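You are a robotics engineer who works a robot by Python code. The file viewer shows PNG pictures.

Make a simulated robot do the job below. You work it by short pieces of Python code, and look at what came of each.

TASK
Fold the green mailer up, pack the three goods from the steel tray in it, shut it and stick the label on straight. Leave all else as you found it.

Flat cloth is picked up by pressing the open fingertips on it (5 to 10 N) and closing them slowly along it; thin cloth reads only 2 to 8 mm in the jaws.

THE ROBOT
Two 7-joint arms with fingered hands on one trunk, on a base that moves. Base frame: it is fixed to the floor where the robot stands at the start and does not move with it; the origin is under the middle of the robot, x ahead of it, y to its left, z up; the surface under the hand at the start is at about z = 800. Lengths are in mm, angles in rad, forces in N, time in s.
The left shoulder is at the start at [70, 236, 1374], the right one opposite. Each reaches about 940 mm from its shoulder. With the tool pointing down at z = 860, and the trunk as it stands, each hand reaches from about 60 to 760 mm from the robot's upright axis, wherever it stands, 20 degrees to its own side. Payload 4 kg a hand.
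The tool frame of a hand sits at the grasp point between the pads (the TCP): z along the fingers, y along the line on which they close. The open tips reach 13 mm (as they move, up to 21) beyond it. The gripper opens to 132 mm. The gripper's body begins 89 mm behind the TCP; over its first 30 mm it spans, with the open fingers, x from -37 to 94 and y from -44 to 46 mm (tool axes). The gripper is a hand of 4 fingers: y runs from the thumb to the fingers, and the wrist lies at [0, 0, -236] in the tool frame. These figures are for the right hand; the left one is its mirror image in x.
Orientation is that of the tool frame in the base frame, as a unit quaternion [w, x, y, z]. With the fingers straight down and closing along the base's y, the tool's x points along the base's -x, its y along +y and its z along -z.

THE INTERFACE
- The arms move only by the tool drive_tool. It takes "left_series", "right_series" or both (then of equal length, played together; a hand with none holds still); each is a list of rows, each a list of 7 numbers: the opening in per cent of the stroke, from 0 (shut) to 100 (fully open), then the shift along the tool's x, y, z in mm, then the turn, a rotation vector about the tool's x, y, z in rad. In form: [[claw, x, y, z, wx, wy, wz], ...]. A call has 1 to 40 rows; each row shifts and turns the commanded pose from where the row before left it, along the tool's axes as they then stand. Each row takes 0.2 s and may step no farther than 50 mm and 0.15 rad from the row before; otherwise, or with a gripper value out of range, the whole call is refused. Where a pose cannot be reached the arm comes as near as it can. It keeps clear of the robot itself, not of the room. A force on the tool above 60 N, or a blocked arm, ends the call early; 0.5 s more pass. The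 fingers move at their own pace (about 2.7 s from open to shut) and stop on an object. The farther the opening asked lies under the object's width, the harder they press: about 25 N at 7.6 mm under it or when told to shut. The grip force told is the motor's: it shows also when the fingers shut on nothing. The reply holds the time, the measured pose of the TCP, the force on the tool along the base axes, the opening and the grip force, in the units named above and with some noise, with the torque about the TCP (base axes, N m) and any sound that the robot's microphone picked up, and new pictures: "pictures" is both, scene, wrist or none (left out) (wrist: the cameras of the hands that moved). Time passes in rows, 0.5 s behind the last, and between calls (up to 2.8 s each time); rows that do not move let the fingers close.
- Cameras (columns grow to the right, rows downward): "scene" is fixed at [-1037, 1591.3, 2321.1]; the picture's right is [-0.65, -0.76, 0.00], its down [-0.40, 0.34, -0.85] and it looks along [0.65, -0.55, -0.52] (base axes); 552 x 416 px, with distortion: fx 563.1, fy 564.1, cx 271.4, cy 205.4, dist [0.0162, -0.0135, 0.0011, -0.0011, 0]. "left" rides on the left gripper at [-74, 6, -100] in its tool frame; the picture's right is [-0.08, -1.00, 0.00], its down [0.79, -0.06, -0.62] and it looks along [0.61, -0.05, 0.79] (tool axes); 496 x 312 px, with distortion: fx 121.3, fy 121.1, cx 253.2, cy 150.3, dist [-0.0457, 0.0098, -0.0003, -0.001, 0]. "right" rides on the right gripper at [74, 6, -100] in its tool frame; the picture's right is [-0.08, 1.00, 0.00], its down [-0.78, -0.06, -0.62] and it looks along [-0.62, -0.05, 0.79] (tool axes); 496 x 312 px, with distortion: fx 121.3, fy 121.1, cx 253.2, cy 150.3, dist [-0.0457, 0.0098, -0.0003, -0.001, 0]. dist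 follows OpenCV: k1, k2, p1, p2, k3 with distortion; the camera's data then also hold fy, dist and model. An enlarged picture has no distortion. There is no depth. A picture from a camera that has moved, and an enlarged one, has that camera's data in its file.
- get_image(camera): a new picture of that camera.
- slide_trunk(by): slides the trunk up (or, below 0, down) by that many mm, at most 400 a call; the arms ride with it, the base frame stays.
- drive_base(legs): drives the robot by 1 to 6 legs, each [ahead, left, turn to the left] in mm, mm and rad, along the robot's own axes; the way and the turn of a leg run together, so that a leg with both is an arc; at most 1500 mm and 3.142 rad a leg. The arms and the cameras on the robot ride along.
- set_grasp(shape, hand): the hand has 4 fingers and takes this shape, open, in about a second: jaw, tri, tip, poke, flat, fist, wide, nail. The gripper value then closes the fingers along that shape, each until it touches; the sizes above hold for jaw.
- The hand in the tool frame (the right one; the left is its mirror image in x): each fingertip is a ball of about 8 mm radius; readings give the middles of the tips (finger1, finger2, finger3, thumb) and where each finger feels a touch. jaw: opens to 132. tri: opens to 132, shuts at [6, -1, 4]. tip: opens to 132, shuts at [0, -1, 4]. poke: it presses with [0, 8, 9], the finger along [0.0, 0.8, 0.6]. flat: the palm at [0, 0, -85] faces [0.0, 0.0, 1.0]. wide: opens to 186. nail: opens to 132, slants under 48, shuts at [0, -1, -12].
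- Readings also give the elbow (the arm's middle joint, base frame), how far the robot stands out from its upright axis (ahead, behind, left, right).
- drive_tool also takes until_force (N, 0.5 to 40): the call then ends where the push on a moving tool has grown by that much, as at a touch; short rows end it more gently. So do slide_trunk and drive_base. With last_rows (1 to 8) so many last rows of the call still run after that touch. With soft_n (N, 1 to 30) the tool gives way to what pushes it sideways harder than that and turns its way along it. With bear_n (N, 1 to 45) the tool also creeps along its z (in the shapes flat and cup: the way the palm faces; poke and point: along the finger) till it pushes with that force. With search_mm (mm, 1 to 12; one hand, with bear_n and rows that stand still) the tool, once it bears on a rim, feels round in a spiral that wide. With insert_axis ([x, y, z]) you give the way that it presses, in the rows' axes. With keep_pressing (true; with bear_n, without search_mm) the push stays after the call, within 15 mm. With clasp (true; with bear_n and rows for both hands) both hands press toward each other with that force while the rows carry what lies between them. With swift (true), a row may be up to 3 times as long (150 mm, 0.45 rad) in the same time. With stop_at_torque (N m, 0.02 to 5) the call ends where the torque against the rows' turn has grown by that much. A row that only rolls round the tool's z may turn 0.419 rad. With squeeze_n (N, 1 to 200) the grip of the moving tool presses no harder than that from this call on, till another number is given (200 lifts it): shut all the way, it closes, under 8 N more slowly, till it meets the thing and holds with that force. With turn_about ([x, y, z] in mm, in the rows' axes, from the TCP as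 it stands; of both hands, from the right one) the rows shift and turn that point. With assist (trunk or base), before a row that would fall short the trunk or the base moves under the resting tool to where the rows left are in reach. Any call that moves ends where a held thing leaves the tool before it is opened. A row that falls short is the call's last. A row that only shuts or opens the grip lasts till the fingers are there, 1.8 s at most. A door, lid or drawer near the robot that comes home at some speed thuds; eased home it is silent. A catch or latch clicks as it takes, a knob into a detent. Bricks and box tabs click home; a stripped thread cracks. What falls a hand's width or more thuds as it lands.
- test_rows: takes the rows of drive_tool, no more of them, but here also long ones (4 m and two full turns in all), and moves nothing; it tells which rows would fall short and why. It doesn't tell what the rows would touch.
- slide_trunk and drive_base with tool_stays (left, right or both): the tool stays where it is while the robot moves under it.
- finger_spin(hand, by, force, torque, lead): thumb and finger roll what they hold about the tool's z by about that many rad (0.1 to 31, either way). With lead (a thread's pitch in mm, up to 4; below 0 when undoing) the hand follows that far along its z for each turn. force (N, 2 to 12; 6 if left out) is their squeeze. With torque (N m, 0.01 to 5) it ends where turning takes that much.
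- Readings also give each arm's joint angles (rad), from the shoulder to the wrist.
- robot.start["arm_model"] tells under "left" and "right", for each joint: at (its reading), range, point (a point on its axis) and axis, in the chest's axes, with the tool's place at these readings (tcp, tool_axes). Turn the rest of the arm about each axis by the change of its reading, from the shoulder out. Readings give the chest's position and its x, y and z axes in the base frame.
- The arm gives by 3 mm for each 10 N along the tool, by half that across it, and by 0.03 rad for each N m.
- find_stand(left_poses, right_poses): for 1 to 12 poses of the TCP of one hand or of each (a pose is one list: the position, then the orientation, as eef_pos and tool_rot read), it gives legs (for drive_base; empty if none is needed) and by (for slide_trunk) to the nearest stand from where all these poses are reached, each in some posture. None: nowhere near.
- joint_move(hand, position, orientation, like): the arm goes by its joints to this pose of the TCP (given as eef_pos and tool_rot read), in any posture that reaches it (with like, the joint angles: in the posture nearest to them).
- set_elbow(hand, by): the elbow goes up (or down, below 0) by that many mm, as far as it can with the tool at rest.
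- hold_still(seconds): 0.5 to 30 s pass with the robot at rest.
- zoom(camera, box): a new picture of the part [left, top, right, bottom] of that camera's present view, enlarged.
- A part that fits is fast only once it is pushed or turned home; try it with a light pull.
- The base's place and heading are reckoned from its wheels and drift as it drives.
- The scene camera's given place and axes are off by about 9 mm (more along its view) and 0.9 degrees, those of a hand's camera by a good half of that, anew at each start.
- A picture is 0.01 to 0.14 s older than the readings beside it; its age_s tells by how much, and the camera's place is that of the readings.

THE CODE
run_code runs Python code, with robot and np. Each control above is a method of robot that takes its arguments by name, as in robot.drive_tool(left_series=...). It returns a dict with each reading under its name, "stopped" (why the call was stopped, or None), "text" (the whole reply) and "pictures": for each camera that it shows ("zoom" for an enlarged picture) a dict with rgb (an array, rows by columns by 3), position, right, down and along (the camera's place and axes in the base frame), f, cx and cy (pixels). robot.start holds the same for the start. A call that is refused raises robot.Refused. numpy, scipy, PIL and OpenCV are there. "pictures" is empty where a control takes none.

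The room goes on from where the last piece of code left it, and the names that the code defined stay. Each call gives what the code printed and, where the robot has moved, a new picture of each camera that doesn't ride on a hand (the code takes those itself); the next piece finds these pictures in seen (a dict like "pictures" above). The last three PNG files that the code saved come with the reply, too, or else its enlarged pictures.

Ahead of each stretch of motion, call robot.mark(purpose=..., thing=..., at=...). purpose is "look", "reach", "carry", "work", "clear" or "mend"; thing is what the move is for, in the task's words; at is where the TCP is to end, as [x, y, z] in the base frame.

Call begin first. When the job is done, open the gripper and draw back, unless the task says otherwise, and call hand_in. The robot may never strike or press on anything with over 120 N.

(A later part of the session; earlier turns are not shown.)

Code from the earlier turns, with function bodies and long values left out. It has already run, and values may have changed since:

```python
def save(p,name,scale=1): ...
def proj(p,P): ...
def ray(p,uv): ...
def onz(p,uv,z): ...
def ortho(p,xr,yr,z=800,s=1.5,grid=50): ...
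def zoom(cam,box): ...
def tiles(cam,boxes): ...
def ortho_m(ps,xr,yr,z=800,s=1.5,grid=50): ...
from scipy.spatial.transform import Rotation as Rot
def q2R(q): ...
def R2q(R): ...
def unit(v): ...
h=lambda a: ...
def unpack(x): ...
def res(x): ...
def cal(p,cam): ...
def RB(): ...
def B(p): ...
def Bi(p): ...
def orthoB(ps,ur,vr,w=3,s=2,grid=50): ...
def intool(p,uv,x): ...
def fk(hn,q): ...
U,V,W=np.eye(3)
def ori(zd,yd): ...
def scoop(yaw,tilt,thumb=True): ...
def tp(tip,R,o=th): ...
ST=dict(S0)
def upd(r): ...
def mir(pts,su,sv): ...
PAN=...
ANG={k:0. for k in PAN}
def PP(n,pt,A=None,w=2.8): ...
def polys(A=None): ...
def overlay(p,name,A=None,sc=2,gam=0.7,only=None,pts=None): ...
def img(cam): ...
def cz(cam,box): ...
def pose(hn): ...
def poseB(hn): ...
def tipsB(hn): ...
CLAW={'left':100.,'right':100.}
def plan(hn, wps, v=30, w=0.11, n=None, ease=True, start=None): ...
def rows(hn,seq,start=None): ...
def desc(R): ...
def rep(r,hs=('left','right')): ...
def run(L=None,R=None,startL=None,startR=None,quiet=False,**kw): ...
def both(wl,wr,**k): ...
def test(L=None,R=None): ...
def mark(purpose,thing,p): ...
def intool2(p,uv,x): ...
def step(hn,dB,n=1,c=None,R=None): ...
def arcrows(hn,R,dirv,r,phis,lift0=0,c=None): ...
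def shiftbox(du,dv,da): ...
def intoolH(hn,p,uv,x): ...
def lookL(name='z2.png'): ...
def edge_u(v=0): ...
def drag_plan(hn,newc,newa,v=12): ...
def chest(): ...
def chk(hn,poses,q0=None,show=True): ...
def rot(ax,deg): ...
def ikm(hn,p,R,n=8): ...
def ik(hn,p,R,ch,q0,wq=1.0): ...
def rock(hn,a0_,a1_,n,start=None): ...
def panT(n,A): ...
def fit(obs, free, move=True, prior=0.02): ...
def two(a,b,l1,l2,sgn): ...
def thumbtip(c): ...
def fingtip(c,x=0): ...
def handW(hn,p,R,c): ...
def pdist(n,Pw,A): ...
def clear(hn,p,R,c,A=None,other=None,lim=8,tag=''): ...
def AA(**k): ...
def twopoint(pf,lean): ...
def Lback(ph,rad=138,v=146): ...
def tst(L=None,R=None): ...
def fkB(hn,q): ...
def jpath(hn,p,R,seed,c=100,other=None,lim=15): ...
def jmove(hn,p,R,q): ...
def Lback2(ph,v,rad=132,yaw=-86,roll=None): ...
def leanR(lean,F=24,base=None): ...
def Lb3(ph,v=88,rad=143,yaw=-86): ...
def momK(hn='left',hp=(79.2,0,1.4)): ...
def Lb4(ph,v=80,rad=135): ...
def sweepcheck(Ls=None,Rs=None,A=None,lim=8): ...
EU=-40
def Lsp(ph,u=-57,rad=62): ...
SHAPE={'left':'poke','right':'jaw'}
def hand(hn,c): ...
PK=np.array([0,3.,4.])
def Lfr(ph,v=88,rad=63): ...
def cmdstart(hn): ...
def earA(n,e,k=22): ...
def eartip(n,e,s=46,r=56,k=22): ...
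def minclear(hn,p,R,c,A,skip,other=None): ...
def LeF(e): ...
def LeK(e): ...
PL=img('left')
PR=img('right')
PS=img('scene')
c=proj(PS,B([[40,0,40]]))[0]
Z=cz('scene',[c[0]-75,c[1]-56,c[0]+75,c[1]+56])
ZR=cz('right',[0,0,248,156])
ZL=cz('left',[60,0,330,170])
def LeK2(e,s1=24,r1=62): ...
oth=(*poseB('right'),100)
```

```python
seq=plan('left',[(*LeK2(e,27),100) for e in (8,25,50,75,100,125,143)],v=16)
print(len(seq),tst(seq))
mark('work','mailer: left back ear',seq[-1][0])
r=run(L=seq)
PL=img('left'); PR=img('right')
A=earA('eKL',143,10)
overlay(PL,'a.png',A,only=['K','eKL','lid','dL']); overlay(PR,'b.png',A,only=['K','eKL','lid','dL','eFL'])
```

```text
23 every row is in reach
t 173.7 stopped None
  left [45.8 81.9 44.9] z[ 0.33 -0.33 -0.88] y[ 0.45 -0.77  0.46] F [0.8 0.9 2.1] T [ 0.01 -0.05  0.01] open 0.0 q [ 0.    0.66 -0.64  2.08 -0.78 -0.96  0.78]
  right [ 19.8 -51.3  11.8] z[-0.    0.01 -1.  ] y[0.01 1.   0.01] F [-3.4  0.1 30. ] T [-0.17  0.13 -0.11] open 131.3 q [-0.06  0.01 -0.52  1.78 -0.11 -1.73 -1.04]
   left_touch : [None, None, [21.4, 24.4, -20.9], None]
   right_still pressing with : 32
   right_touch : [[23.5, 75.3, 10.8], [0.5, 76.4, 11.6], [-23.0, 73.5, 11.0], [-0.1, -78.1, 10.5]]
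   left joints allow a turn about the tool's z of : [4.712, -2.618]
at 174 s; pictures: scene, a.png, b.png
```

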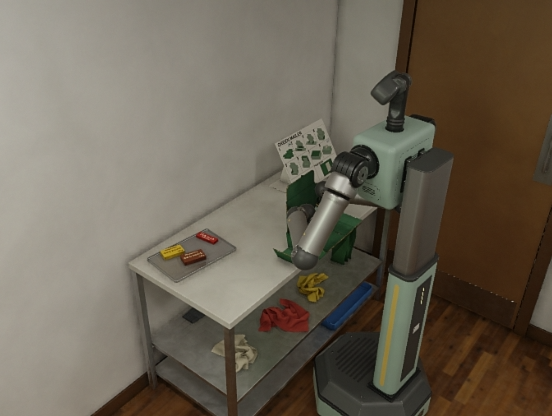

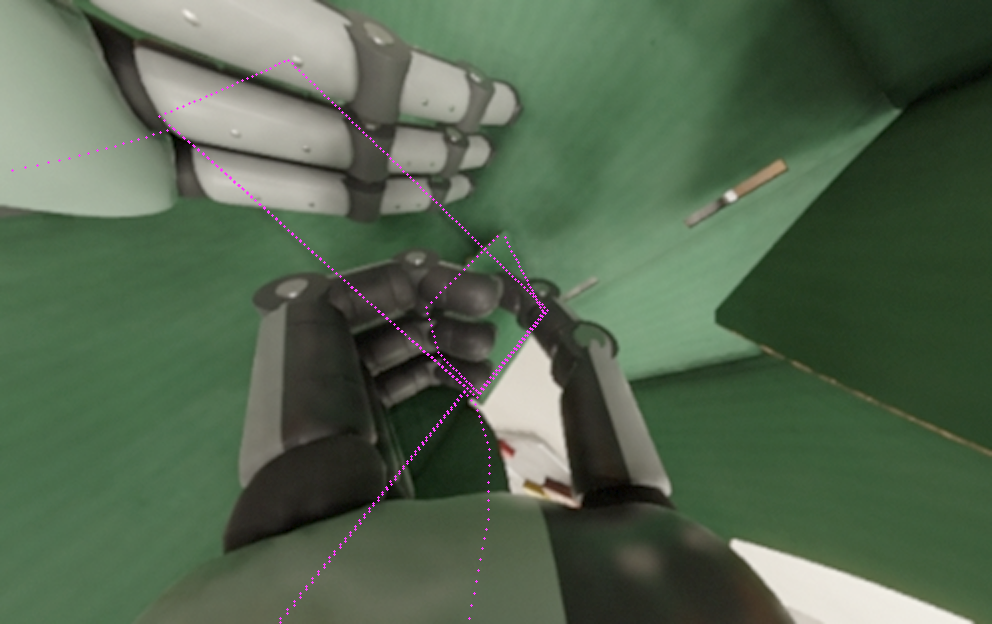

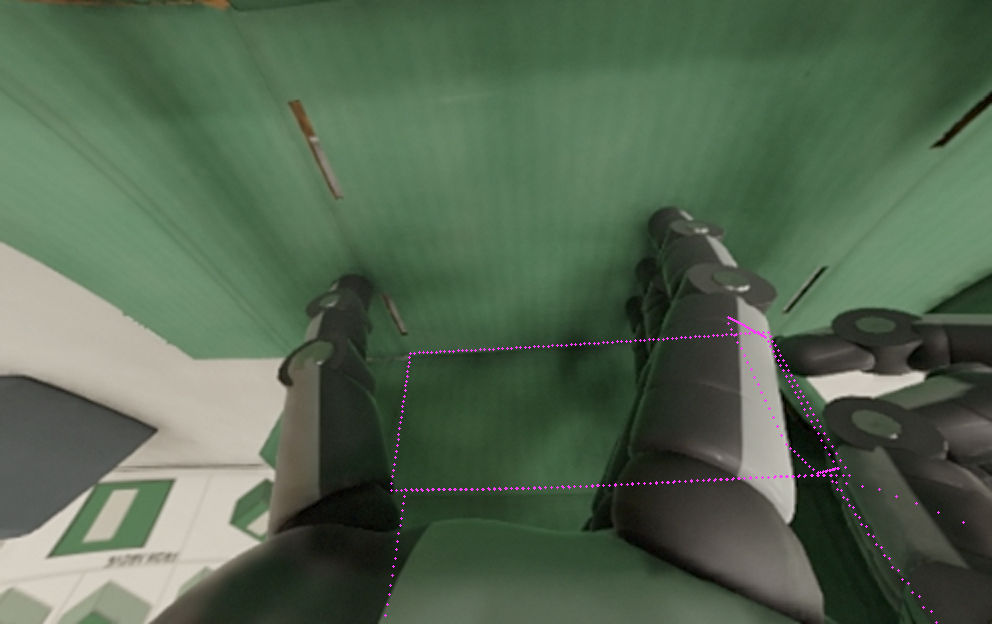

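```python
ANG['eKL']=82
def AL(ph,sp=60,F=None,K=None,e=None):
    return AA(oL=ph,sL=sp/2,iL=sp/2,eFL=90 if e is None else e,eKL=90 if e is None else e,F=F or ANG['F'],K=K or ANG['K'])
def Lo(ph,u,yaw,tilt,roll,rad=66,off=-11,c=100):
    tip=np.array([u,123.5,1.4])+rot(U,ph)@np.array([0,rad,off]); return tp(tip,scoop(yaw,tilt)@rot(W,roll),thumbtip(c))
oth=(*poseB('right'),100)
SHAPE['left']='jaw'
def mc(hn,p,R,c,A,other=None,skip=()):
    n,Pw,r=handW(hn,p,R,c); m=1e9; n=np.array(n); who=None
    for k in PAN:
        d=pdist(k,Pw,A)-r
        for kk,nn in skip:
            if kk==k: d=np.where(np.char.startswith(n,nn),99,d)
        if d.min()<m: m=d.min(); who=(k,n[d.argmin()])
    d=np.hypot(np.maximum(0,Pw[:,2]),np.maximum(0,EU-Pw[:,0]))+np.minimum(0,Pw[:,2])*(Pw[:,0]>EU)-r
    if ('table','') not in skip and d.min()<m: m=d.min(); who=('table',n[d.argmin()])
    if other is not None:
        n2,P2,r2=handW('left' if hn=='right' else 'right',*other); d=((np.linalg.norm(Pw[:,None]-P2[None],axis=2)-r2[None]).min(1)-r)-8
        if d.min()<m: m=d.min(); who=('other',n[d.argmin()])
    return round(float(m),1),who
for ph in (0,15,40,65,90):
    out=[]
    for yaw in (-100,-88,-75,-60):
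        for tilt in (40,50,60,70,80):
            for roll in (0,15,30,45,60,75):
                p,R=Lo(ph,np.interp(ph,[0,15,80],[-58,-58,-28]),yaw,tilt,roll)
                m,who=mc('left',p,R,100,AL(ph,e=82 if ph<60 else 90),oth,skip=[('oL','tt'),('oL','t0'),('sL','t0'),('sL','tt')])
                out.append((m,yaw,tilt,roll,who))
    out.sort(key=lambda a:-a[0]); print(ph); [print('   ',o) for o in out[:10]]
```

```text
0
    (-1.7, -60, 40, 0, ('oL', np.str_('t1')))
    (-1.9, -60, 40, 15, ('oL', np.str_('t1')))
    (-2.0, -75, 40, 15, ('iL', np.str_('t1')))
    (-2.2, -75, 40, 0, ('iL', np.str_('t1')))
    (-2.3, -100, 40, 0, ('iL', np.str_('t1')))
    (-2.3, -60, 40, 30, ('oL', np.str_('t1')))
    (-2.5, -88, 40, 0, ('iL', np.str_('t1')))
    (-2.6, -88, 40, 15, ('iL', np.str_('t1')))
    (-2.8, -100, 40, 15, ('iL', np.str_('t1')))
    (-3.2, -100, 80, 75, ('sL', np.str_('t1')))
15
    (2.6, -100, 80, 75, ('sL', np.str_('t1')))
    (1.9, -88, 80, 75, ('sL', np.str_('t1')))
    (1.3, -100, 80, 60, ('sL', np.str_('t1')))
    (0.7, -88, 80, 60, ('sL', np.str_('t1')))
    (0.4, -75, 80, 75, ('sL', np.str_('t1')))
    (0.0, -100, 80, 45, ('sL', np.str_('t1')))
    (-0.4, -88, 80, 45, ('sL', np.str_('t1')))
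    (-0.8, -75, 80, 60, ('sL', np.str_('t1')))
    (-1.0, -100, 80, 30, ('sL', np.str_('t1')))
    (-1.2, -100, 70, 75, ('sL', np.str_('t1')))
40
    (10.6, -100, 80, 75, ('sL', np.str_('t1')))
    (9.7, -88, 80, 75, ('sL', np.str_('t1')))
    (9.6, -100, 80, 60, ('sL', np.str_('t1')))
    (8.8, -88, 80, 60, ('sL', np.str_('t1')))
    (8.7, -100, 80, 45, ('sL', np.str_('t1')))
    (8.1, -88, 80, 45, ('sL', np.str_('t1')))
    (7.9, -100, 80, 30, ('sL', np.str_('t1')))
    (7.8, -100, 70, 75, ('sL', np.str_('t1')))
    (7.8, -75, 80, 75, ('sL', np.str_('t1')))
    (7.6, -88, 80, 30, ('sL', np.str_('t1')))
65
    (13.0, -100, 70, 75, ('iL', np.str_('ttip')))
    (13.0, -100, 80, 30, ('iL', np.str_('ttip')))
    (13.0, -100, 80, 45, ('iL', np.str_('ttip')))
    (13.0, -100, 80, 60, ('iL', np.str_('ttip')))
    (13.0, -100, 80, 75, ('iL', np.str_('ttip')))
    (13.0, -88, 80, 30, ('iL', np.str_('ttip')))
    (13.0, -88, 80, 45, ('iL', np.str_('ttip')))
    (13.0, -88, 80, 60, ('iL', np.str_('ttip')))
    (13.0, -88, 80, 75, ('iL', np.str_('ttip')))
    (13.0, -75, 80, 45, ('iL', np.str_('ttip')))
90
    (3.4, -100, 40, 0, ('eFL', np.str_('ttip')))
    (3.4, -100, 40, 15, ('eFL', np.str_('ttip')))
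    (3.4, -100, 40, 30, ('eFL', np.str_('ttip')))
    (3.4, -100, 40, 45, ('eFL', np.str_('ttip')))
    (3.4, -100, 40, 60, ('eFL', np.str_('ttip')))
    (3.4, -100, 40, 75, ('eFL', np.str_('ttip')))
    (3.4, -100, 50, 0, ('eFL', np.str_('ttip')))
    (3.4, -100, 50, 15, ('eFL', np.str_('ttip')))
    (3.4, -100, 50, 30, ('eFL', np.str_('ttip')))
    (3.4, -100, 50, 45, ('eFL', np.str_('ttip')))
at 174 s; pictures: none, as the robot has not moved
```

```python
from scipy.optimize import brentq
def tcontact(hn,p,R,c,A,pans,pre='t'):
    n,Pw,r=handW(hn,p,R,c); m=np.array([a.startswith(pre) for a in n]); best=(1e9,None)
    for k in pans:
        d=(pdist(k,Pw,A)-r)[m]
        if d.min()<best[0]: best=(d.min(),k,np.array(n)[m][d.argmin()])
    return best
def LoK(ph,sp=60):
    ks=[0,20,45,70,90]
    u=np.interp(ph,ks,[-58,-57,-48,-36,-28]); yaw=np.interp(ph,ks,[-88,-88,-89,-90,-90]); tilt=np.interp(ph,ks,[66,66,64,60,54]); roll=np.interp(ph,ks,[42,36,20,6,0])
    rad=np.interp(ph,ks,[68,68,66,63,60]); A=AL(ph,sp)
    off=-40.
    for it in range(40):
        p,R=Lo(ph,u,yaw,tilt,roll,rad,off); d=tcontact('left',p,R,100,A,['oL','sL','iL'])
        if d[0]<0.05: break
        off+=d[0]*0.9
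    return p,R,off,d
q=None
for ph in (0,10,20,32,45,58,70,80,90):
    p,R,off,d=LoK(ph); print(ph,round(off,1),d[1:],'tip',(p+R@thumbtip(100)).round(),'fing',(p+R@fingtip(100)).round())
    clear('left',p,R,100,AL(ph,e=82 if ph<60 else 90),oth,lim=10,tag='    ')
q=chk('left',[LoK(ph)[:2] for ph in (0,20,45,70,90)])
```

```text
0 -24.6 ('sL', np.str_('t1')) tip [-58. 192. -23.] fing [-156.  142.   78.]
     left [-108.  170.   30.] oL/t1:0.7 oL/t0:3.8 sL/t1:0.0 sL/t0:3.9 iL/t1:0.4 iL/t2:3.6 iL/palm:7.5 iL/t0:7.8 table/ttip:8.5 table/t0:9.8
10 -19.9 ('sL', np.str_('t1')) tip [-58. 194.  -6.] fing [-150.  142.   99.]
     left [-104.  172.   49.] oL/t1:1.5 oL/t0:1.8 oL/ttip:9.0 sL/t1:0.0 sL/t0:1.8 iL/t1:0.3 iL/t0:5.2 iL/t2:9.9 table/ttip:8.0 table/t0:9.2
20 -15.2 ('sL', np.str_('t0')) tip [-57. 193.  10.] fing [-143.  139.  120.]
     left [-101.  170.   68.] oL/t0:0.1 oL/t1:2.3 oL/ttip:4.3 sL/t0:0.0 sL/t1:0.1 sL/ttip:8.8 iL/t1:0.2 iL/t0:2.9
32 -12.5 ('sL', np.str_('t0')) tip [-53. 187.  26.] fing [-122.  128.  145.]
     left [-88. 161.  88.] oL/t0:0.1 oL/ttip:1.6 oL/t1:3.2 sL/t0:0.0 sL/t1:1.4 sL/ttip:7.5 iL/t1:1.6 iL/t0:3.1
45 -10.9 ('oL', np.str_('ttip')) tip [-48. 178.  40.] fing [-98. 114. 166.]
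     left [-73. 150. 106.] oL/ttip:0.0 oL/t0:0.4 oL/t1:4.5 sL/t0:1.2 sL/t1:3.8 sL/ttip:7.3 iL/t1:4.2 iL/t0:4.8
58 -10.9 ('oL', np.str_('ttip')) tip [-42. 167.  50.] fing [-74.  97. 178.]
     left [-58. 135. 117.] oL/ttip:0.0 oL/t0:1.9 oL/t1:6.7 sL/t0:3.9 sL/t1:6.5 sL/ttip:8.6 iL/t1:8.0 iL/t0:8.1
70 -10.9 ('oL', np.str_('ttip')) tip [-36. 155.  57.] fing [-52.  80. 185.]
     left [-44. 121. 124.] oL/ttip:0.0 oL/t0:3.2 oL/t1:9.2 sL/t0:6.3 sL/t1:9.2 sL/ttip:9.8
80 -10.9 ('oL', np.str_('ttip')) tip [-32. 145.  60.] fing [-40.  63. 185.]
     left [-36. 107. 125.] oL/ttip:0.0 oL/t0:4.1 sL/t0:8.2
90 -10.9 ('oL', np.str_('ttip')) tip [-28. 134.  61.] fing [-28.  46. 182.]
     left [-28.  93. 125.] eFL/ttip:2.6 eFL/t0:8.0 oL/ttip:0.0 oL/t0:4.9
   [-108.  170.   30.] 0.0 [-0.22  1.14 -0.86  1.78 -0.36  0.54 -0.58] elbow [-250.  558.  407.] wrist [-115.  386.  126.]
   [-101.  170.   68.] 0.0 [-0.19  1.25 -0.89  1.9  -0.28  0.52 -0.38] elbow [-240.  572.  439.] wrist [-108.  385.  164.]
   [-73. 150. 106.] 0.0 [-0.11  1.29 -0.87  2.03 -0.34  0.41  0.  ] elbow [-226.  576.  453.] wrist [-77. 362. 209.]
   [-44. 121. 124.] 0.0 [ 0.01  1.23 -0.83  2.09 -0.49  0.26  0.34] elbow [-211.  568.  437.] wrist [-44. 325. 242.]
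   [-28.  93. 125.] 0.0 [ 0.11  1.14 -0.82  2.13 -0.62  0.07  0.53] elbow [-195.  552.  411.] wrist [-28. 284. 263.]
at 174 s; pictures: none, as the robot has not moved
```

```python
SHAPE['left']='poke'
p0,R0=poseB('left'); pS,RS=LoK(0)[:2]
from scipy.spatial.transform import Slerp
def sl(Ra,Rb,t): return Ra@Rot.from_rotvec(Rot.from_matrix(Ra.T@Rb).as_rotvec()*t).as_matrix()
pPre=pS-62*RS[:,2]+np.array([-6,0,-6]); print(pPre)
wps=[(p0+np.array([-16,14,30]),R0,100),(p0+np.array([-38,36,72]),sl(R0,RS,.1),100),(np.array([-55,175,125]),sl(R0,RS,.5),100),(pPre,RS,100)]
seq=plan('left',wps,v=30,w=.12)
print(len(seq),tst(seq))
sweepcheck(seq,None,AA(eKL=110),lim=6)
SHAPE['left']='jaw'; clear('left',pPre,RS,100,ANG,oth,lim=15,tag='pre jaw'); SHAPE['left']='poke'
```

```text
[-115.79  226.91   35.77]
16 every row is in reach
0 left [42. 85. 52.] eKL/t1:-10.4 eKL/t0:-6.4 eKL/ftip:-5.0 eKL/f0:3.0
1 left [33. 93. 68.] eKL/t0:-9.6 eKL/ttip:-1.3 eKL/t1:1.1
2 left [ 22. 104.  94.] eKL/ttip:5.1
pre jaw left [-116.  227.   36.]
at 174 s; pictures: scene
```

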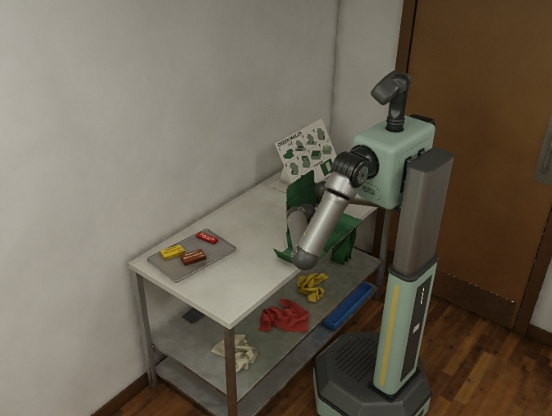

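```python
mark('reach','mailer: left side wall',pS)
r=run(L=seq)
r=upd(robot.set_grasp(shape='jaw',hand='left')); SHAPE['left']='jaw'; CLAW['left']=100; rep(r,['left'])
PL=img('left'); PR=img('right')
c=proj(PS,B([[40,60,40]]))[0]; Z=cz('scene',[c[0]-60,c[1]-45,c[0]+60,c[1]+45])
overlay(Z,'a.png'); overlay(PL,'b.png'); overlay(PR,'c.png')
```

```text
t 178.1 stopped None
  left [-115.6  226.    36.3] z[ 0.04 -0.91 -0.41] y[-0.66 -0.33  0.68] F [0.1 0.1 0.3] T [-0.03 -0.    0.  ] open 0.0 q [-0.48  1.16 -0.53  1.74 -0.51  0.64 -0.68]
  right [ 19.9 -51.3  11.9] z[ 0.    0.01 -1.  ] y[0.01 1.   0.01] F [-4.4  0.1 32.4] T [-0.2  -0.04 -0.15] open 132.1 q [-0.06  0.01 -0.52  1.78 -0.11 -1.72 -1.04]
   right_still pressing with : 32
   right_touch : [[23.4, 73.7, 11.8], [-0.5, 73.9, 12.2], [-22.3, 75.5, 11.3], [0.0, -78.2, 9.0]]
   left joints allow a turn about the tool's z of : [2.443, -4.014]
t 179.0 stopped None
  left [-115.6  226.    36.4] z[ 0.04 -0.91 -0.41] y[-0.66 -0.33  0.68] F [ 0.6 -1.4  1. ] T [-0.01  0.   -0.01] open 132.2 q [-0.48  1.16 -0.53  1.74 -0.51  0.64 -0.68]
   right_still pressing with : 32
   right_touch : [[23.2, 76.0, 11.1], [0.0, 74.8, 11.2], [-23.5, 73.9, 11.7], [0.2, -78.8, 10.3]]
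at 179 s; pictures: scene, a.png, b.png, c.png
```

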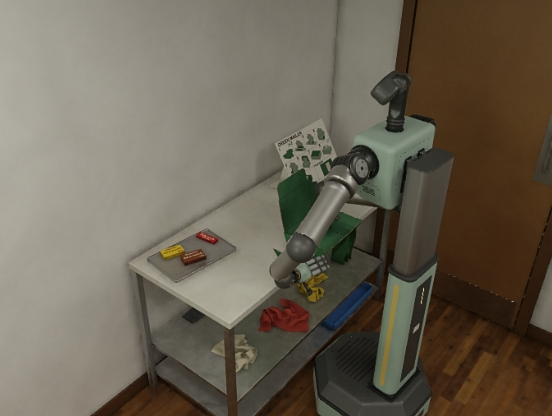

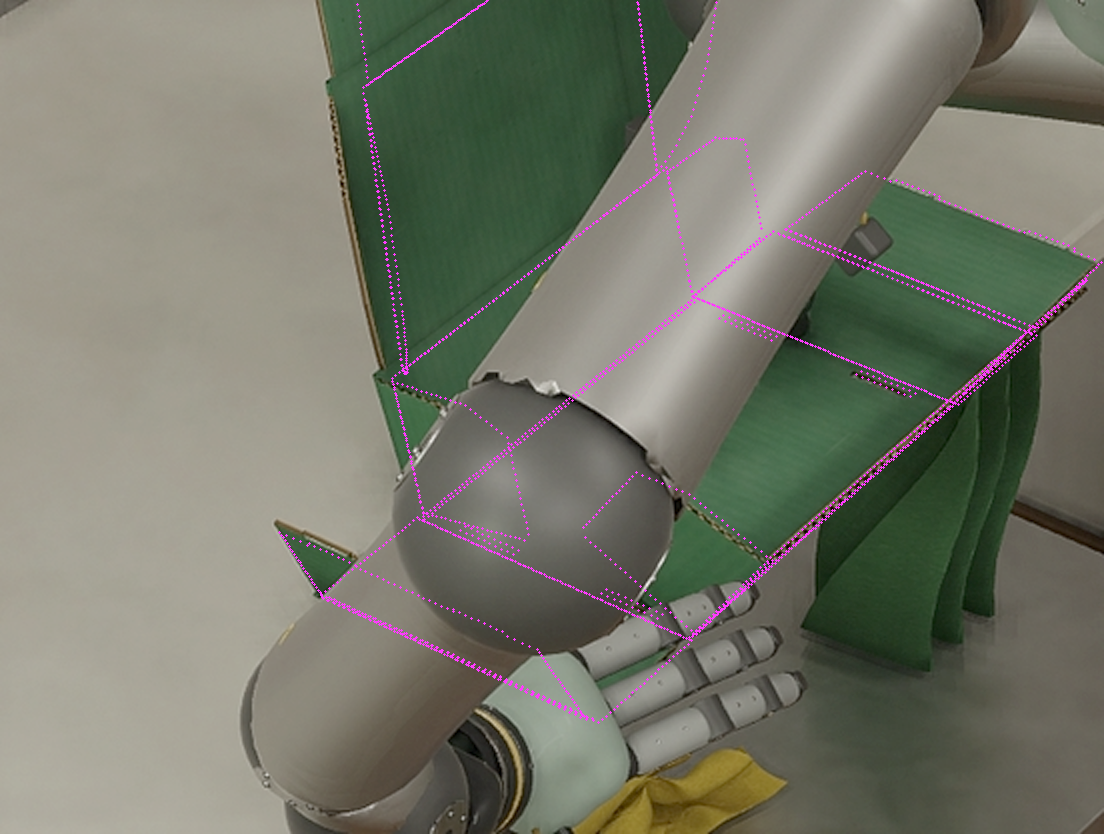

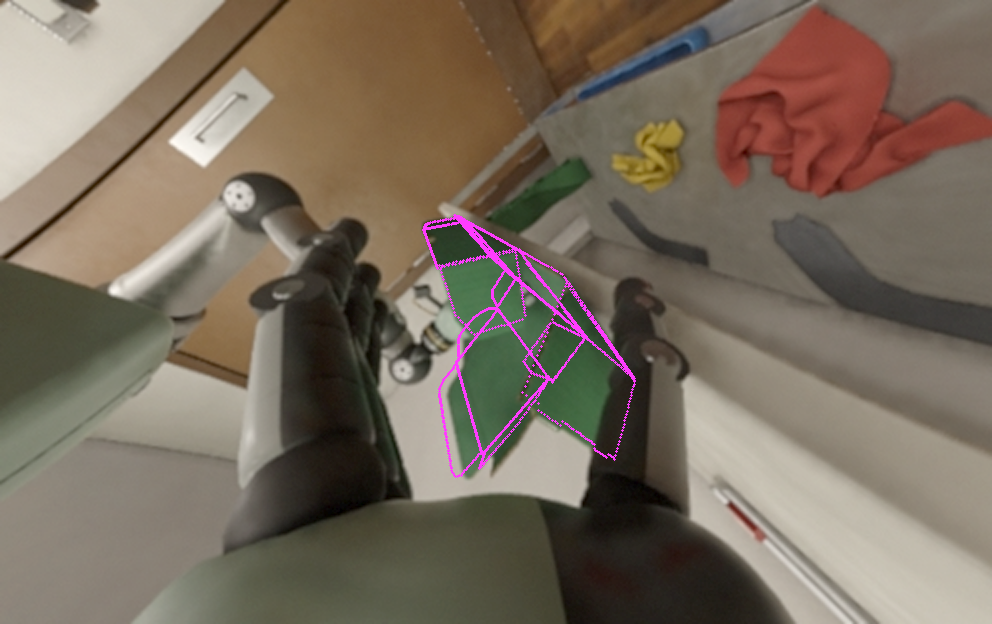

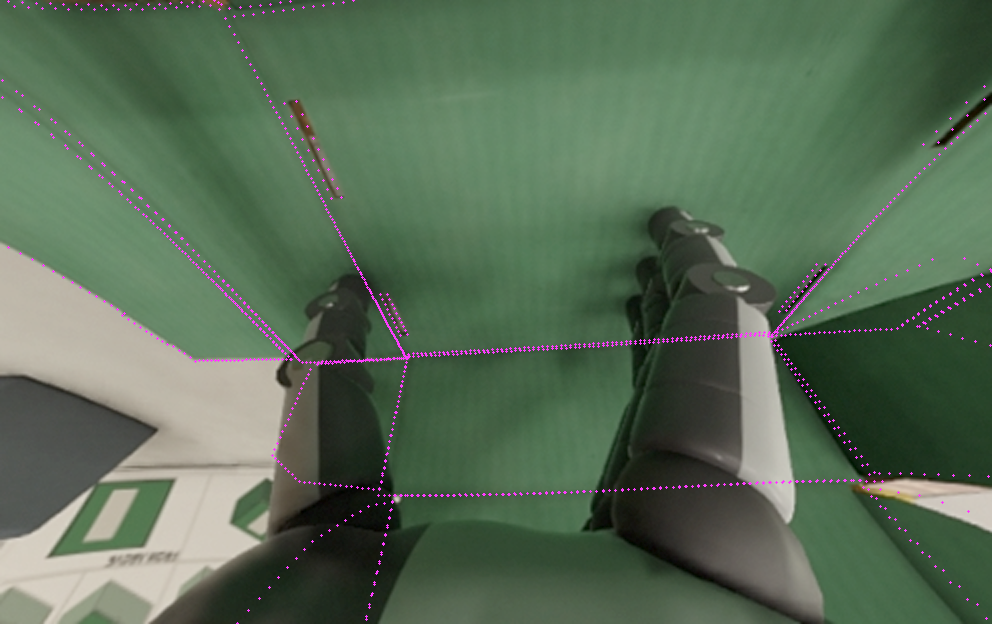

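```python
fit([(Z,(375,375),'K',(157.5,121,0)),(Z,(328,82),'lid',(312,112.5,0)),(Z,(276,522),'iL',(73.4,284,0))],['K','lid','iL'],move=False)
ZL=cz('left',[190,90,350,250]); overlay(ZL,'a.png',only=[]); overlay(ZL,'b.png')
ZR=cz('right',[340,60,496,260]); overlay(ZR,'c.png')
```

```text
{'K': np.float64(68.4), 'lid': np.float64(7.7), 'iL': np.float64(34.6)} move [] res [ 0.1  0.8 -0.1  0.6  3.9  0.9]
at 179 s; pictures: a.png, b.png, c.png
```

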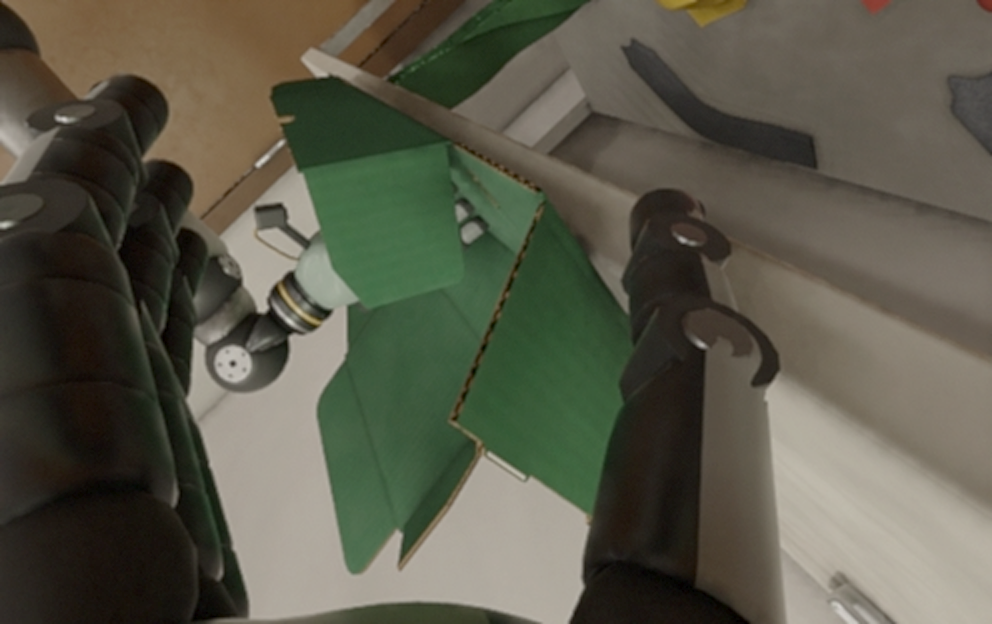

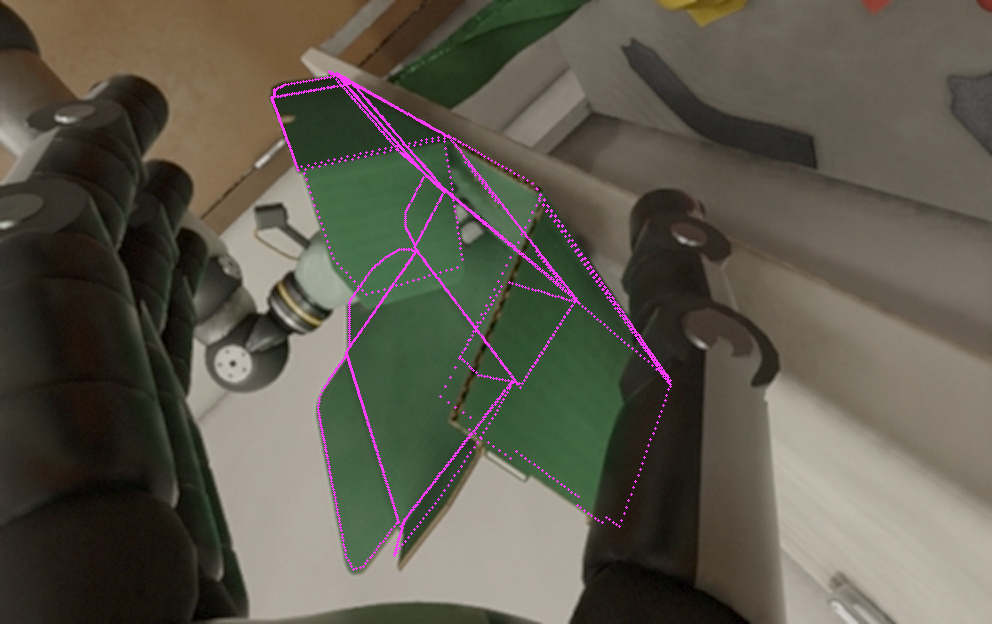

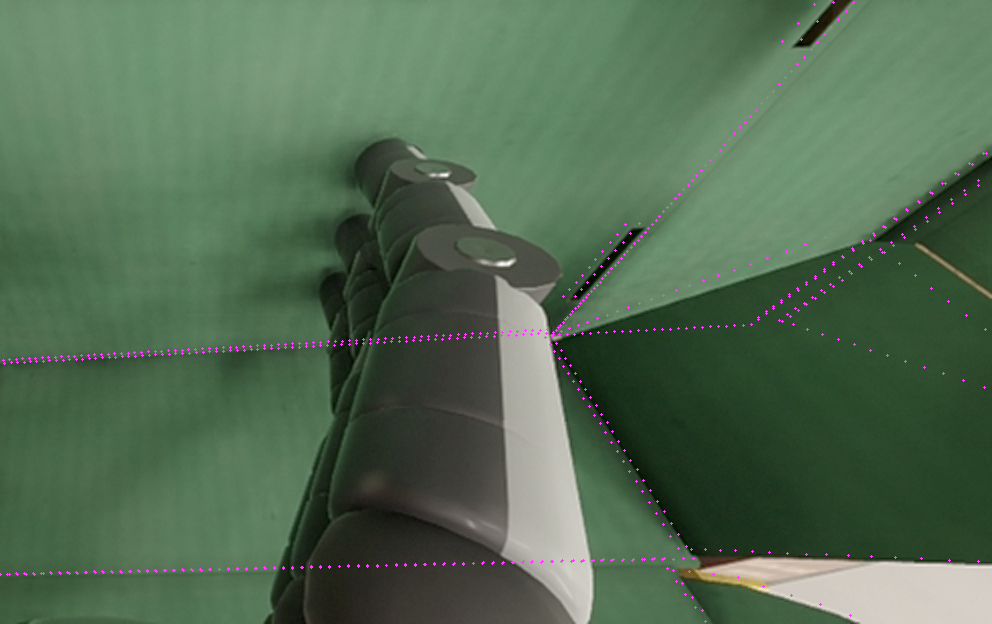

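```python
fit([(ZR,(897,238),'eKL',(82,191,2.8)),(ZL,(367,307),'eFL',(-139,195,0)),(ZL,(461,281),'eFL',(-85,194,0)),(ZL,(452,422),'iL',(-73.4,284,1.4)),(Z,(276,522),'iL',(73.4,284,0)),(ZL,(401,568),'dL',(280,181,1.4)),(Z,(375,375),'K',(157.5,121,0)),(ZL,(300,170),'F',(-157,121,0))],['eKL','eFL','iL','F','dL','K'],move=False)
for n,pts in (('eFL',[(-139,195),(-151.5,170),(-86,195)]),('eKL',[(139,195),(151.5,170),(86,195)]),('dL',[(175,148),(198,167),(226,181),(280,181)])):
    print(n,PP(n,pts,w=1.4).round())
```

```text
{'eKL': np.float64(61.6), 'eFL': np.float64(72.8), 'iL': np.float64(31.7), 'F': np.float64(56.7), 'dL': np.float64(35.6), 'K': np.float64(69.3)} move [] res [-6.   1.6  0.6 -2.4  2.3 -4.5 -0.  -6.   1.9  3.9  0.9 -1.5  1.1  0.8 -2.  -4.2]
eFL [[-53. 143.  90.]
 [-80. 135.  88.]
 [-24. 143.  46.]]
eKL [[ 39. 156.  80.]
 [ 64. 144.  84.]
 [ 21. 156.  31.]]
dL [[ 91. 141.  96.]
 [ 85. 157. 121.]
 [ 83. 168. 150.]
 [ 96. 168. 203.]]
at 179 s; pictures: none, as the robot has not moved
```

```python
def AL(ph,sp=61,F=None,K=None):
    ek=np.interp(ph,[42,90],[ANG['eKL'],90]); ef=np.interp(ph,[66,90],[ANG['eFL'],90])
    return AA(oL=ph,sL=sp/2,iL=sp/2,eFL=ef,eKL=ek,F=F or ANG['F'],K=K or ANG['K'])
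def LoK(ph,c=58,sp=61):
    ks=[0,20,45,70,90]
    u=np.interp(ph,ks,[-58,-57,-48,-36,-28]); yaw=np.interp(ph,ks,[-88,-88,-89,-90,-90]); tilt=np.interp(ph,ks,[70,70,68,62,52]); roll=np.interp(ph,ks,[48,42,24,8,0])
    rad=np.interp(ph,ks,[68,68,66,63,60]); A=AL(ph,sp)
    off=-40.
    for it in range(40):
        p,R=Lo(ph,u,yaw,tilt,roll,rad,off,c); d=tcontact('left',p,R,c,A,['oL','sL','iL'])
        if d[0]<0.05: break
        off+=d[0]*0.9
    return p,R,off,d
oth=(*poseB('right'),100)
for c in (58,70):
  for ph in (0,10,20,32,45,58,70,80,88):
    p,R,off,d=LoK(ph,c); print(ph,round(off,1),d[1:],'tip',(p+R@thumbtip(c)).round(),'fing',(p+R@fingtip(c)).round())
    clear('left',p,R,c,AL(ph),oth,lim=7,tag='    ')
```

```text
0 -15.2 ('sL', np.str_('t0')) tip [-58. 192. -14.] fing [-127.  166.   45.]
     left [-93. 183.  17.] oL/t0:0.2 oL/t1:2.6 oL/ttip:4.3 sL/t0:0.0 sL/t1:0.2 iL/t1:0.4 iL/t0:2.8 table/t2:0.8 table/t1:3.8
10 -12.1 ('oL', np.str_('t0')) tip [-58. 193.   1.] fing [-123.  166.   63.]
     left [-91. 183.  34.] oL/t0:0.0 oL/ttip:1.2 oL/t1:4.0 sL/t0:0.1 sL/t1:1.8 sL/ttip:6.5 iL/t1:1.9 iL/t0:2.6 table/t1:6.7
20 -10.9 ('oL', np.str_('ttip')) tip [-57. 191.  14.] fing [-119.  164.   80.]
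     left [-89. 181.  49.] oL/ttip:0.0 oL/t0:0.3 oL/t1:5.9 sL/t0:1.0 sL/t1:4.5 sL/ttip:5.7 iL/t0:4.3 iL/t1:4.8
32 -10.9 ('oL', np.str_('ttip')) tip [-53. 186.  28.] fing [-104.  155.  101.]
     left [-79. 175.  66.] oL/ttip:0.0 oL/t0:1.9 sL/t0:3.0 sL/ttip:6.5
45 -10.9 ('oL', np.str_('ttip')) tip [-48. 178.  40.] fing [-86. 144. 120.]
     left [-67. 165.  82.] oL/ttip:0.0 oL/t0:3.5 sL/t0:5.2 iL/f0:-3.8 iL/f1:-3.4
58 -10.9 ('oL', np.str_('ttip')) tip [-42. 167.  50.] fing [-67. 127. 132.]
     left [-55. 151.  93.] oL/ttip:0.0 oL/t0:4.8 iL/f0:-7.7 iL/ftip:-4.6
70 -10.9 ('oL', np.str_('ttip')) tip [-36. 155.  57.] fing [-49. 110. 138.]
     left [-43. 136. 100.] eFL/ttip:5.9 oL/ttip:0.0 oL/t0:5.7 iL/ftip:-2.7 iL/f0:5.6
80 -10.9 ('oL', np.str_('ttip')) tip [-32. 145.  60.] fing [-39.  93. 138.]
     left [-35. 122. 102.] eFL/ttip:3.9 oL/ttip:0.0 oL/t0:6.2 iL/ftip:4.3
88 -10.9 ('oL', np.str_('ttip')) tip [-29. 137.  61.] fing [-30.  79. 136.]
     left [-29. 111. 102.] eFL/ttip:2.8 oL/ttip:0.0 oL/t0:6.6
0 -17.0 ('sL', np.str_('t1')) tip [-58. 192. -16.] fing [-139.  162.   53.]
     left [-99. 181.  21.] oL/t0:0.6 oL/t1:2.2 oL/ttip:6.1 sL/t1:0.0 sL/t0:0.5 iL/t1:0.2 iL/t0:3.6 table/t2:6.3
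10 -13.3 ('sL', np.str_('t0')) tip [-58. 193.   0.] fing [-134.  162.   73.]
     left [-97. 181.  38.] oL/t0:0.2 oL/ttip:2.4 oL/t1:3.5 sL/t0:0.0 sL/t1:1.1 iL/t1:1.3 iL/t0:2.6
20 -11.3 ('oL', np.str_('t0')) tip [-57. 191.  14.] fing [-129.  160.   90.]
     left [-94. 179.  54.] oL/t0:0.0 oL/ttip:0.4 oL/t1:5.0 sL/t0:0.8 sL/t1:3.3 sL/ttip:6.0 iL/t0:3.4 iL/t1:3.5
32 -10.9 ('oL', np.str_('ttip')) tip [-53. 186.  28.] fing [-112.  151.  113.]
     left [-83. 172.  72.] oL/ttip:0.0 oL/t0:1.2 oL/t1:6.9 sL/t0:2.3 sL/t1:6.4 sL/ttip:6.5 iL/t0:6.3 iL/t1:6.9
45 -10.9 ('oL', np.str_('ttip')) tip [-48. 178.  40.] fing [-92. 138. 133.]
     left [-70. 162.  89.] oL/ttip:0.0 oL/t0:2.8 sL/t0:4.4
58 -10.9 ('oL', np.str_('ttip')) tip [-42. 167.  50.] fing [-71. 121. 146.]
     left [-57. 147. 100.] oL/ttip:0.0 oL/t0:4.1 sL/t0:6.6 iL/f0:0.4 iL/ftip:0.7
70 -10.9 ('oL', np.str_('ttip')) tip [-36. 155.  57.] fing [-51. 103. 152.]
     left [-44. 133. 107.] eFL/ttip:5.9 oL/ttip:0.0 oL/t0:5.2 iL/ftip:2.2
80 -10.9 ('oL', np.str_('ttip')) tip [-32. 145.  60.] fing [-40.  84. 151.]
     left [-36. 118. 109.] eFL/ttip:3.9 oL/ttip:0.0 oL/t0:5.7
88 -10.9 ('oL', np.str_('ttip')) tip [-29. 137.  61.] fing [-30.  69. 148.]
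     left [-30. 106. 108.] eFL/ttip:2.8 oL/ttip:0.0 oL/t0:6.1
at 179 s; pictures: none, as the robot has not moved
```

```python
def LoK(ph,c=100,sp=61):
    ks=[0,20,45,70,90]
    u=np.interp(ph,ks,[-58,-57,-48,-36,-28]); yaw=np.interp(ph,ks,[-88,-88,-89,-90,-90]); tilt=np.interp(ph,ks,[66,66,65,62,52]); roll=np.interp(ph,ks,[42,36,20,6,0])
    rad=np.interp(ph,ks,[68,68,66,63,60]); A=AL(ph,sp)
    off=-40.
    for it in range(40):
        p,R=Lo(ph,u,yaw,tilt,roll,rad,off,c); d=tcontact('left',p,R,c,A,['oL','sL','iL'])
        if d[0]<0.05: break
        off+=d[0]*0.9
    return p,R,c
pS,RS,_=LoK(0); p0,R0=poseB('left')
seq=[]
for t in (.12,.35,.62,.86,1.): seq.append((p0+(pS-p0)*t+W*np.interp(t,[0,.62,1],[0,-4,-2]),RS,100))
phs=[3,9,16,23,30,37,44,51,58,64,70,75,80,84,86.5,88]
cs=[100]*8+[96,92,87,82,77,72,68,65]
seq+=[LoK(ph,c) for ph,c in zip(phs,cs)]
for i,(p,R,c) in enumerate(seq):
    A=ANG if i<5 else AL(phs[i-5]); print(i,mc('left',p,R,c,A,oth,skip=[('oL','t'),('sL','t'),('iL','t')] if i>3 else ()),end='; ')
print(); print(tst(seq))
```

```text
0 (15.4, ('table', np.str_('ttip'))); 1 (13.6, ('table', np.str_('ttip'))); 2 (11.5, ('table', np.str_('ttip'))); 3 (5.7, ('sL', np.str_('t1'))); 4 (8.4, ('iL', np.str_('palm'))); 5 (8.4, ('table', np.str_('ttip'))); 6 (8.0, ('table', np.str_('ttip'))); 7 (8.1, ('table', np.str_('ttip'))); 8 (12.0, ('table', np.str_('ttip'))); 9 (17.9, ('table', np.str_('ttip'))); 10 (24.6, ('table', np.str_('ttip'))); 11 (29.6, ('iL', np.str_('f2'))); 12 (23.3, ('eFL', np.str_('ttip'))); 13 (15.8, ('eFL', np.str_('ttip'))); 14 (9.1, ('eFL', np.str_('ttip'))); 15 (5.9, ('eFL', np.str_('ttip'))); 16 (4.9, ('eFL', np.str_('ttip'))); 17 (3.9, ('eFL', np.str_('ttip'))); 18 (3.3, ('eFL', np.str_('ttip'))); 19 (3.0, ('eFL', np.str_('ttip')));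 20 (2.8, ('eFL', np.str_('ttip'))); 
every row is in reach
at 179 s; pictures: scene
```

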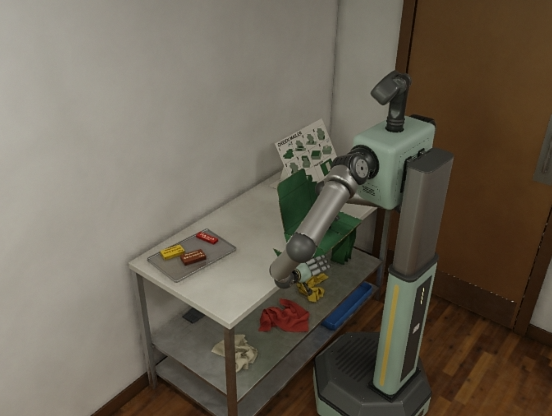

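```python
mark('work','mailer: left side wall',seq[-1][0])
r=run(L=seq)
print(np.array(ST['left_fingertips']), tipsB('left').round(1))
ANG.update(AL(88))
PL=img('left'); PR=img('right')
c=proj(PS,B([[20,80,60]]))[0]; Z=cz('scene',[c[0]-50,c[1]-38,c[0]+50,c[1]+38])
overlay(Z,'a.png',only=[]); ZL=cz('left',[150,90,400,260]); overlay(ZL,'b.png',only=[]); overlay(ZL,'c.png',only=['oL','sL','iL','eFL','eKL','F'])
```

```text
t 183.7 stopped None
  left [-29.  110.6 108.1] z[-0.   -0.8  -0.61] y[-0.02 -0.61  0.8 ] F [-0.8  1.4  1.4] T [0.17 0.02 0.06] open 119.0 q [-0.14  1.01 -0.47  2.09 -0.84  0.04  0.41]
  right [ 19.6 -50.9  12.6] z[ 0.    0.01 -1.  ] y[0.01 1.   0.01] F [-3.3  0.5 33. ] T [-0.16  0.01 -0.08] open 131.2 q [-0.06  0.01 -0.52  1.78 -0.11 -1.72 -1.05]
   left_touch : [None, None, None, [0.7, -60.1, 10.2]]
   right_still pressing with : 32
   right_touch : [[22.8, 75.9, 11.1], [-0.4, 74.9, 10.7], [-23.2, 76.2, 11.1], [0.3, -77.5, 10.1]]
   left joints allow a turn about the tool's z of : [3.491, -2.618]
[[-22.6  64.8   5.2]
 [ -0.1  65.8   7.3]
 [ 23.2  64.2   7.1]
 [  0.2 -66.2   4.3]] [[-52.6  67.5 156.3]
 [-30.1  65.  156. ]
 [ -6.8  65.8 155.1]
 [-27.8 147.3  52.8]]
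at 185 s; pictures: scene, a.png, b.png, c.png
```

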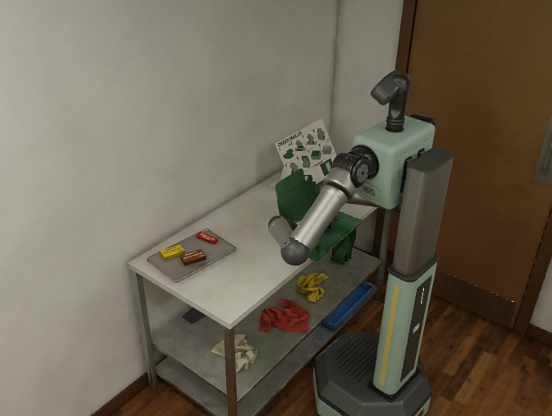

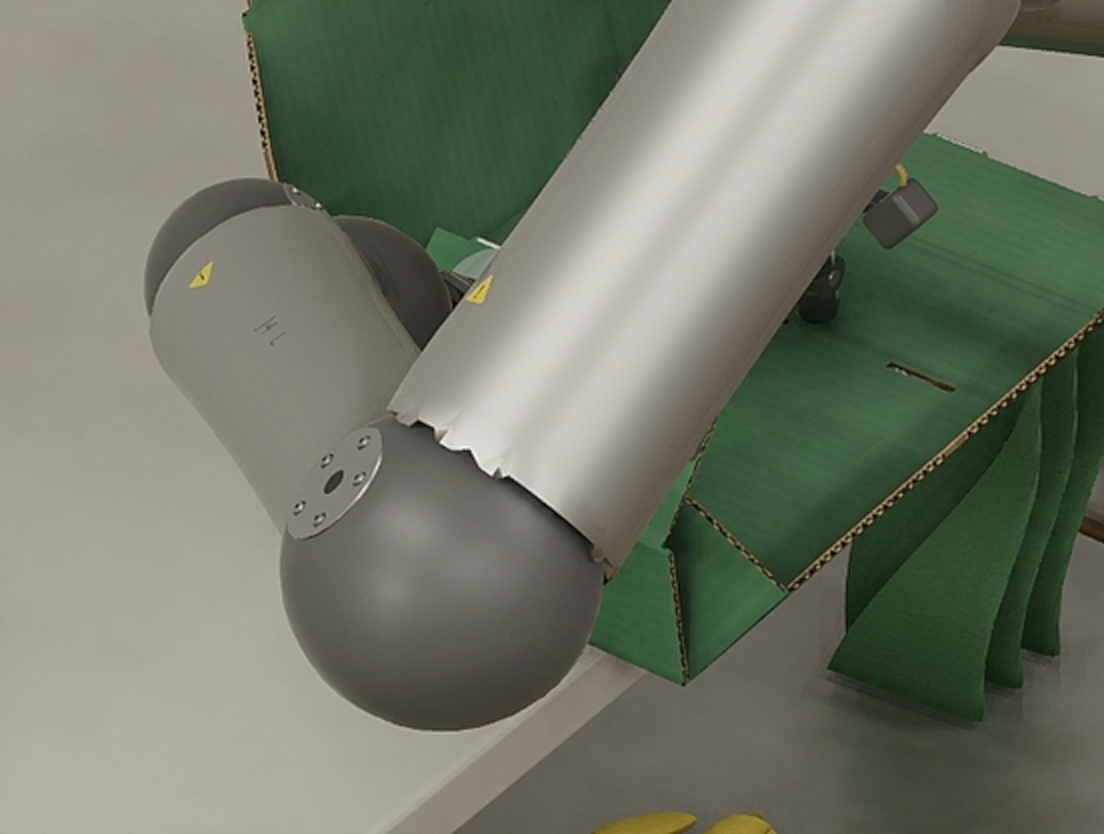

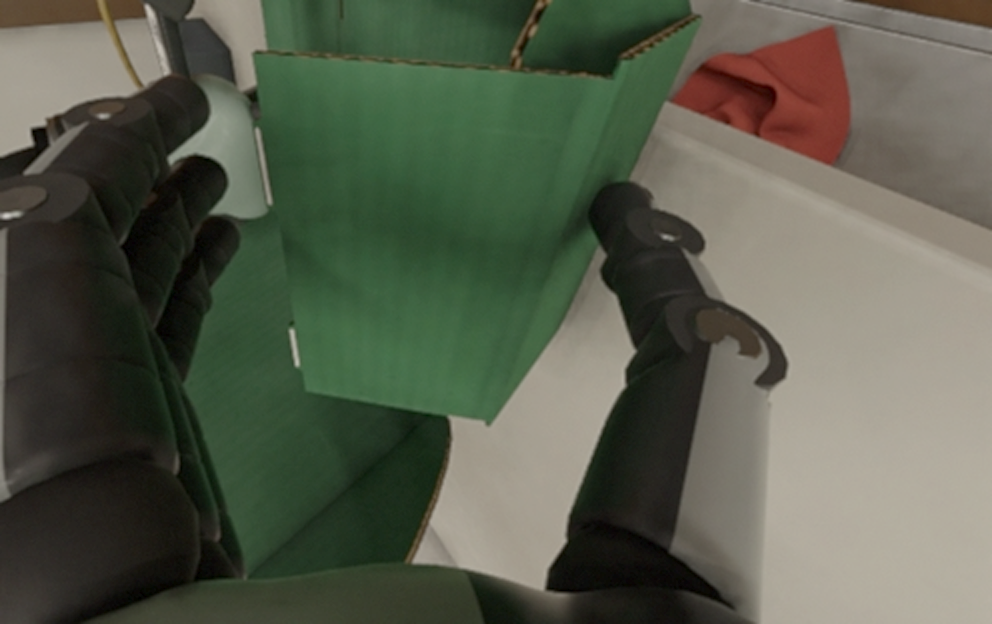

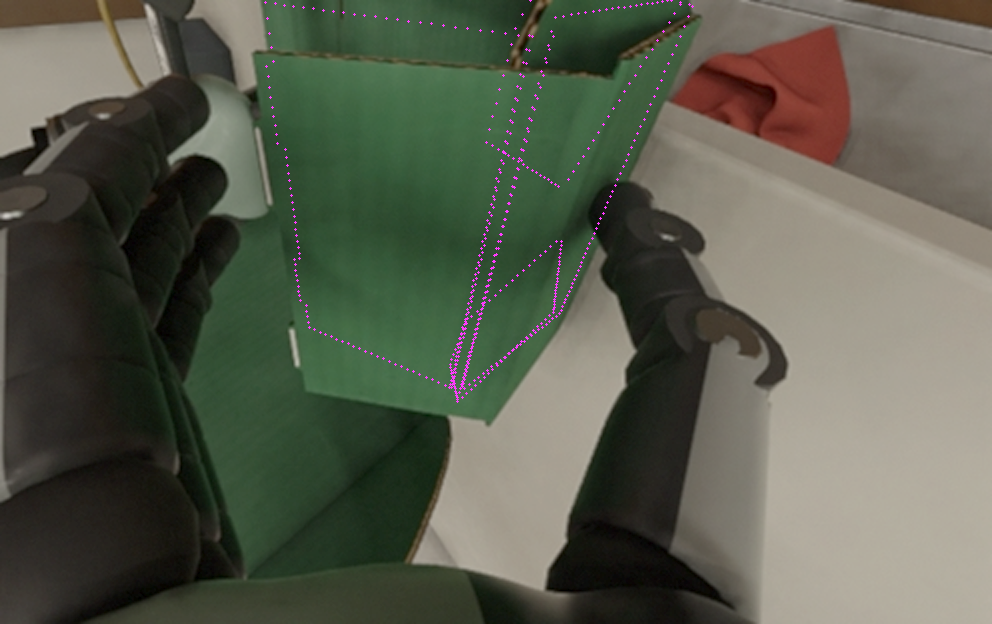

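```python
r=robot.get_image(camera='left'); print(r['text'][:1500])
```

```text
taken
at 187 s; pictures: none, as the robot has not moved
```

```python
r=upd(robot.hold_still(seconds=0.5)); rep(r); print(np.array(ST['left_fingertips']), tipsB('left').round(1), ST['left_grip_force'])
ZL=cz('left',[150,90,400,260]); overlay(ZL,'b.png',only=['oL','sL','iL','eFL','eKL','F'])
PR=img('right'); overlay(PR,'c.png')
```

```text
t 188.1 stopped None
  left [-29.5 109.7 106.2] z[-0.  -0.8 -0.6] y[-0.02 -0.6   0.8 ] F [ 0.4  1.9 -0.8] T [0.07 0.   0.04] open 85.7 q [-0.15  1.01 -0.47  2.08 -0.83  0.04  0.4 ]
  right [ 19.6 -51.1  12.7] z[-0.  0. -1.] y[0.01 1.   0.  ] F [-4.8  1.  32.8] T [-0.2   0.12 -0.08] open 131.4 q [-0.06  0.   -0.52  1.78 -0.11 -1.73 -1.05]
   left_mean force : [-0.91, 1.98, -1.37]
   left_touch : [None, None, None, [-0.4, -49.0, 9.6]]
   right_mean force : [-3.63, -0.49, 32.98]
   right_still pressing with : 32
   right_touch : [[22.8, 76.5, 10.9], [0.2, 76.3, 10.5], [-23.7, 73.5, 11.5], [-0.2, -77.1, 9.7]]
[[-23.2  50.1   6.2]
 [  0.2  49.6   6.2]
 [ 23.   49.4   5.8]
 [ -0.4 -53.7   2.6]] [[-53.5  75.  142.4]
 [-30.1  75.  142.2]
 [ -7.3  75.2 142.6]
 [-29.  139.7  61.6]] 0.1
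at 188 s; pictures: scene, b.png, c.png
```

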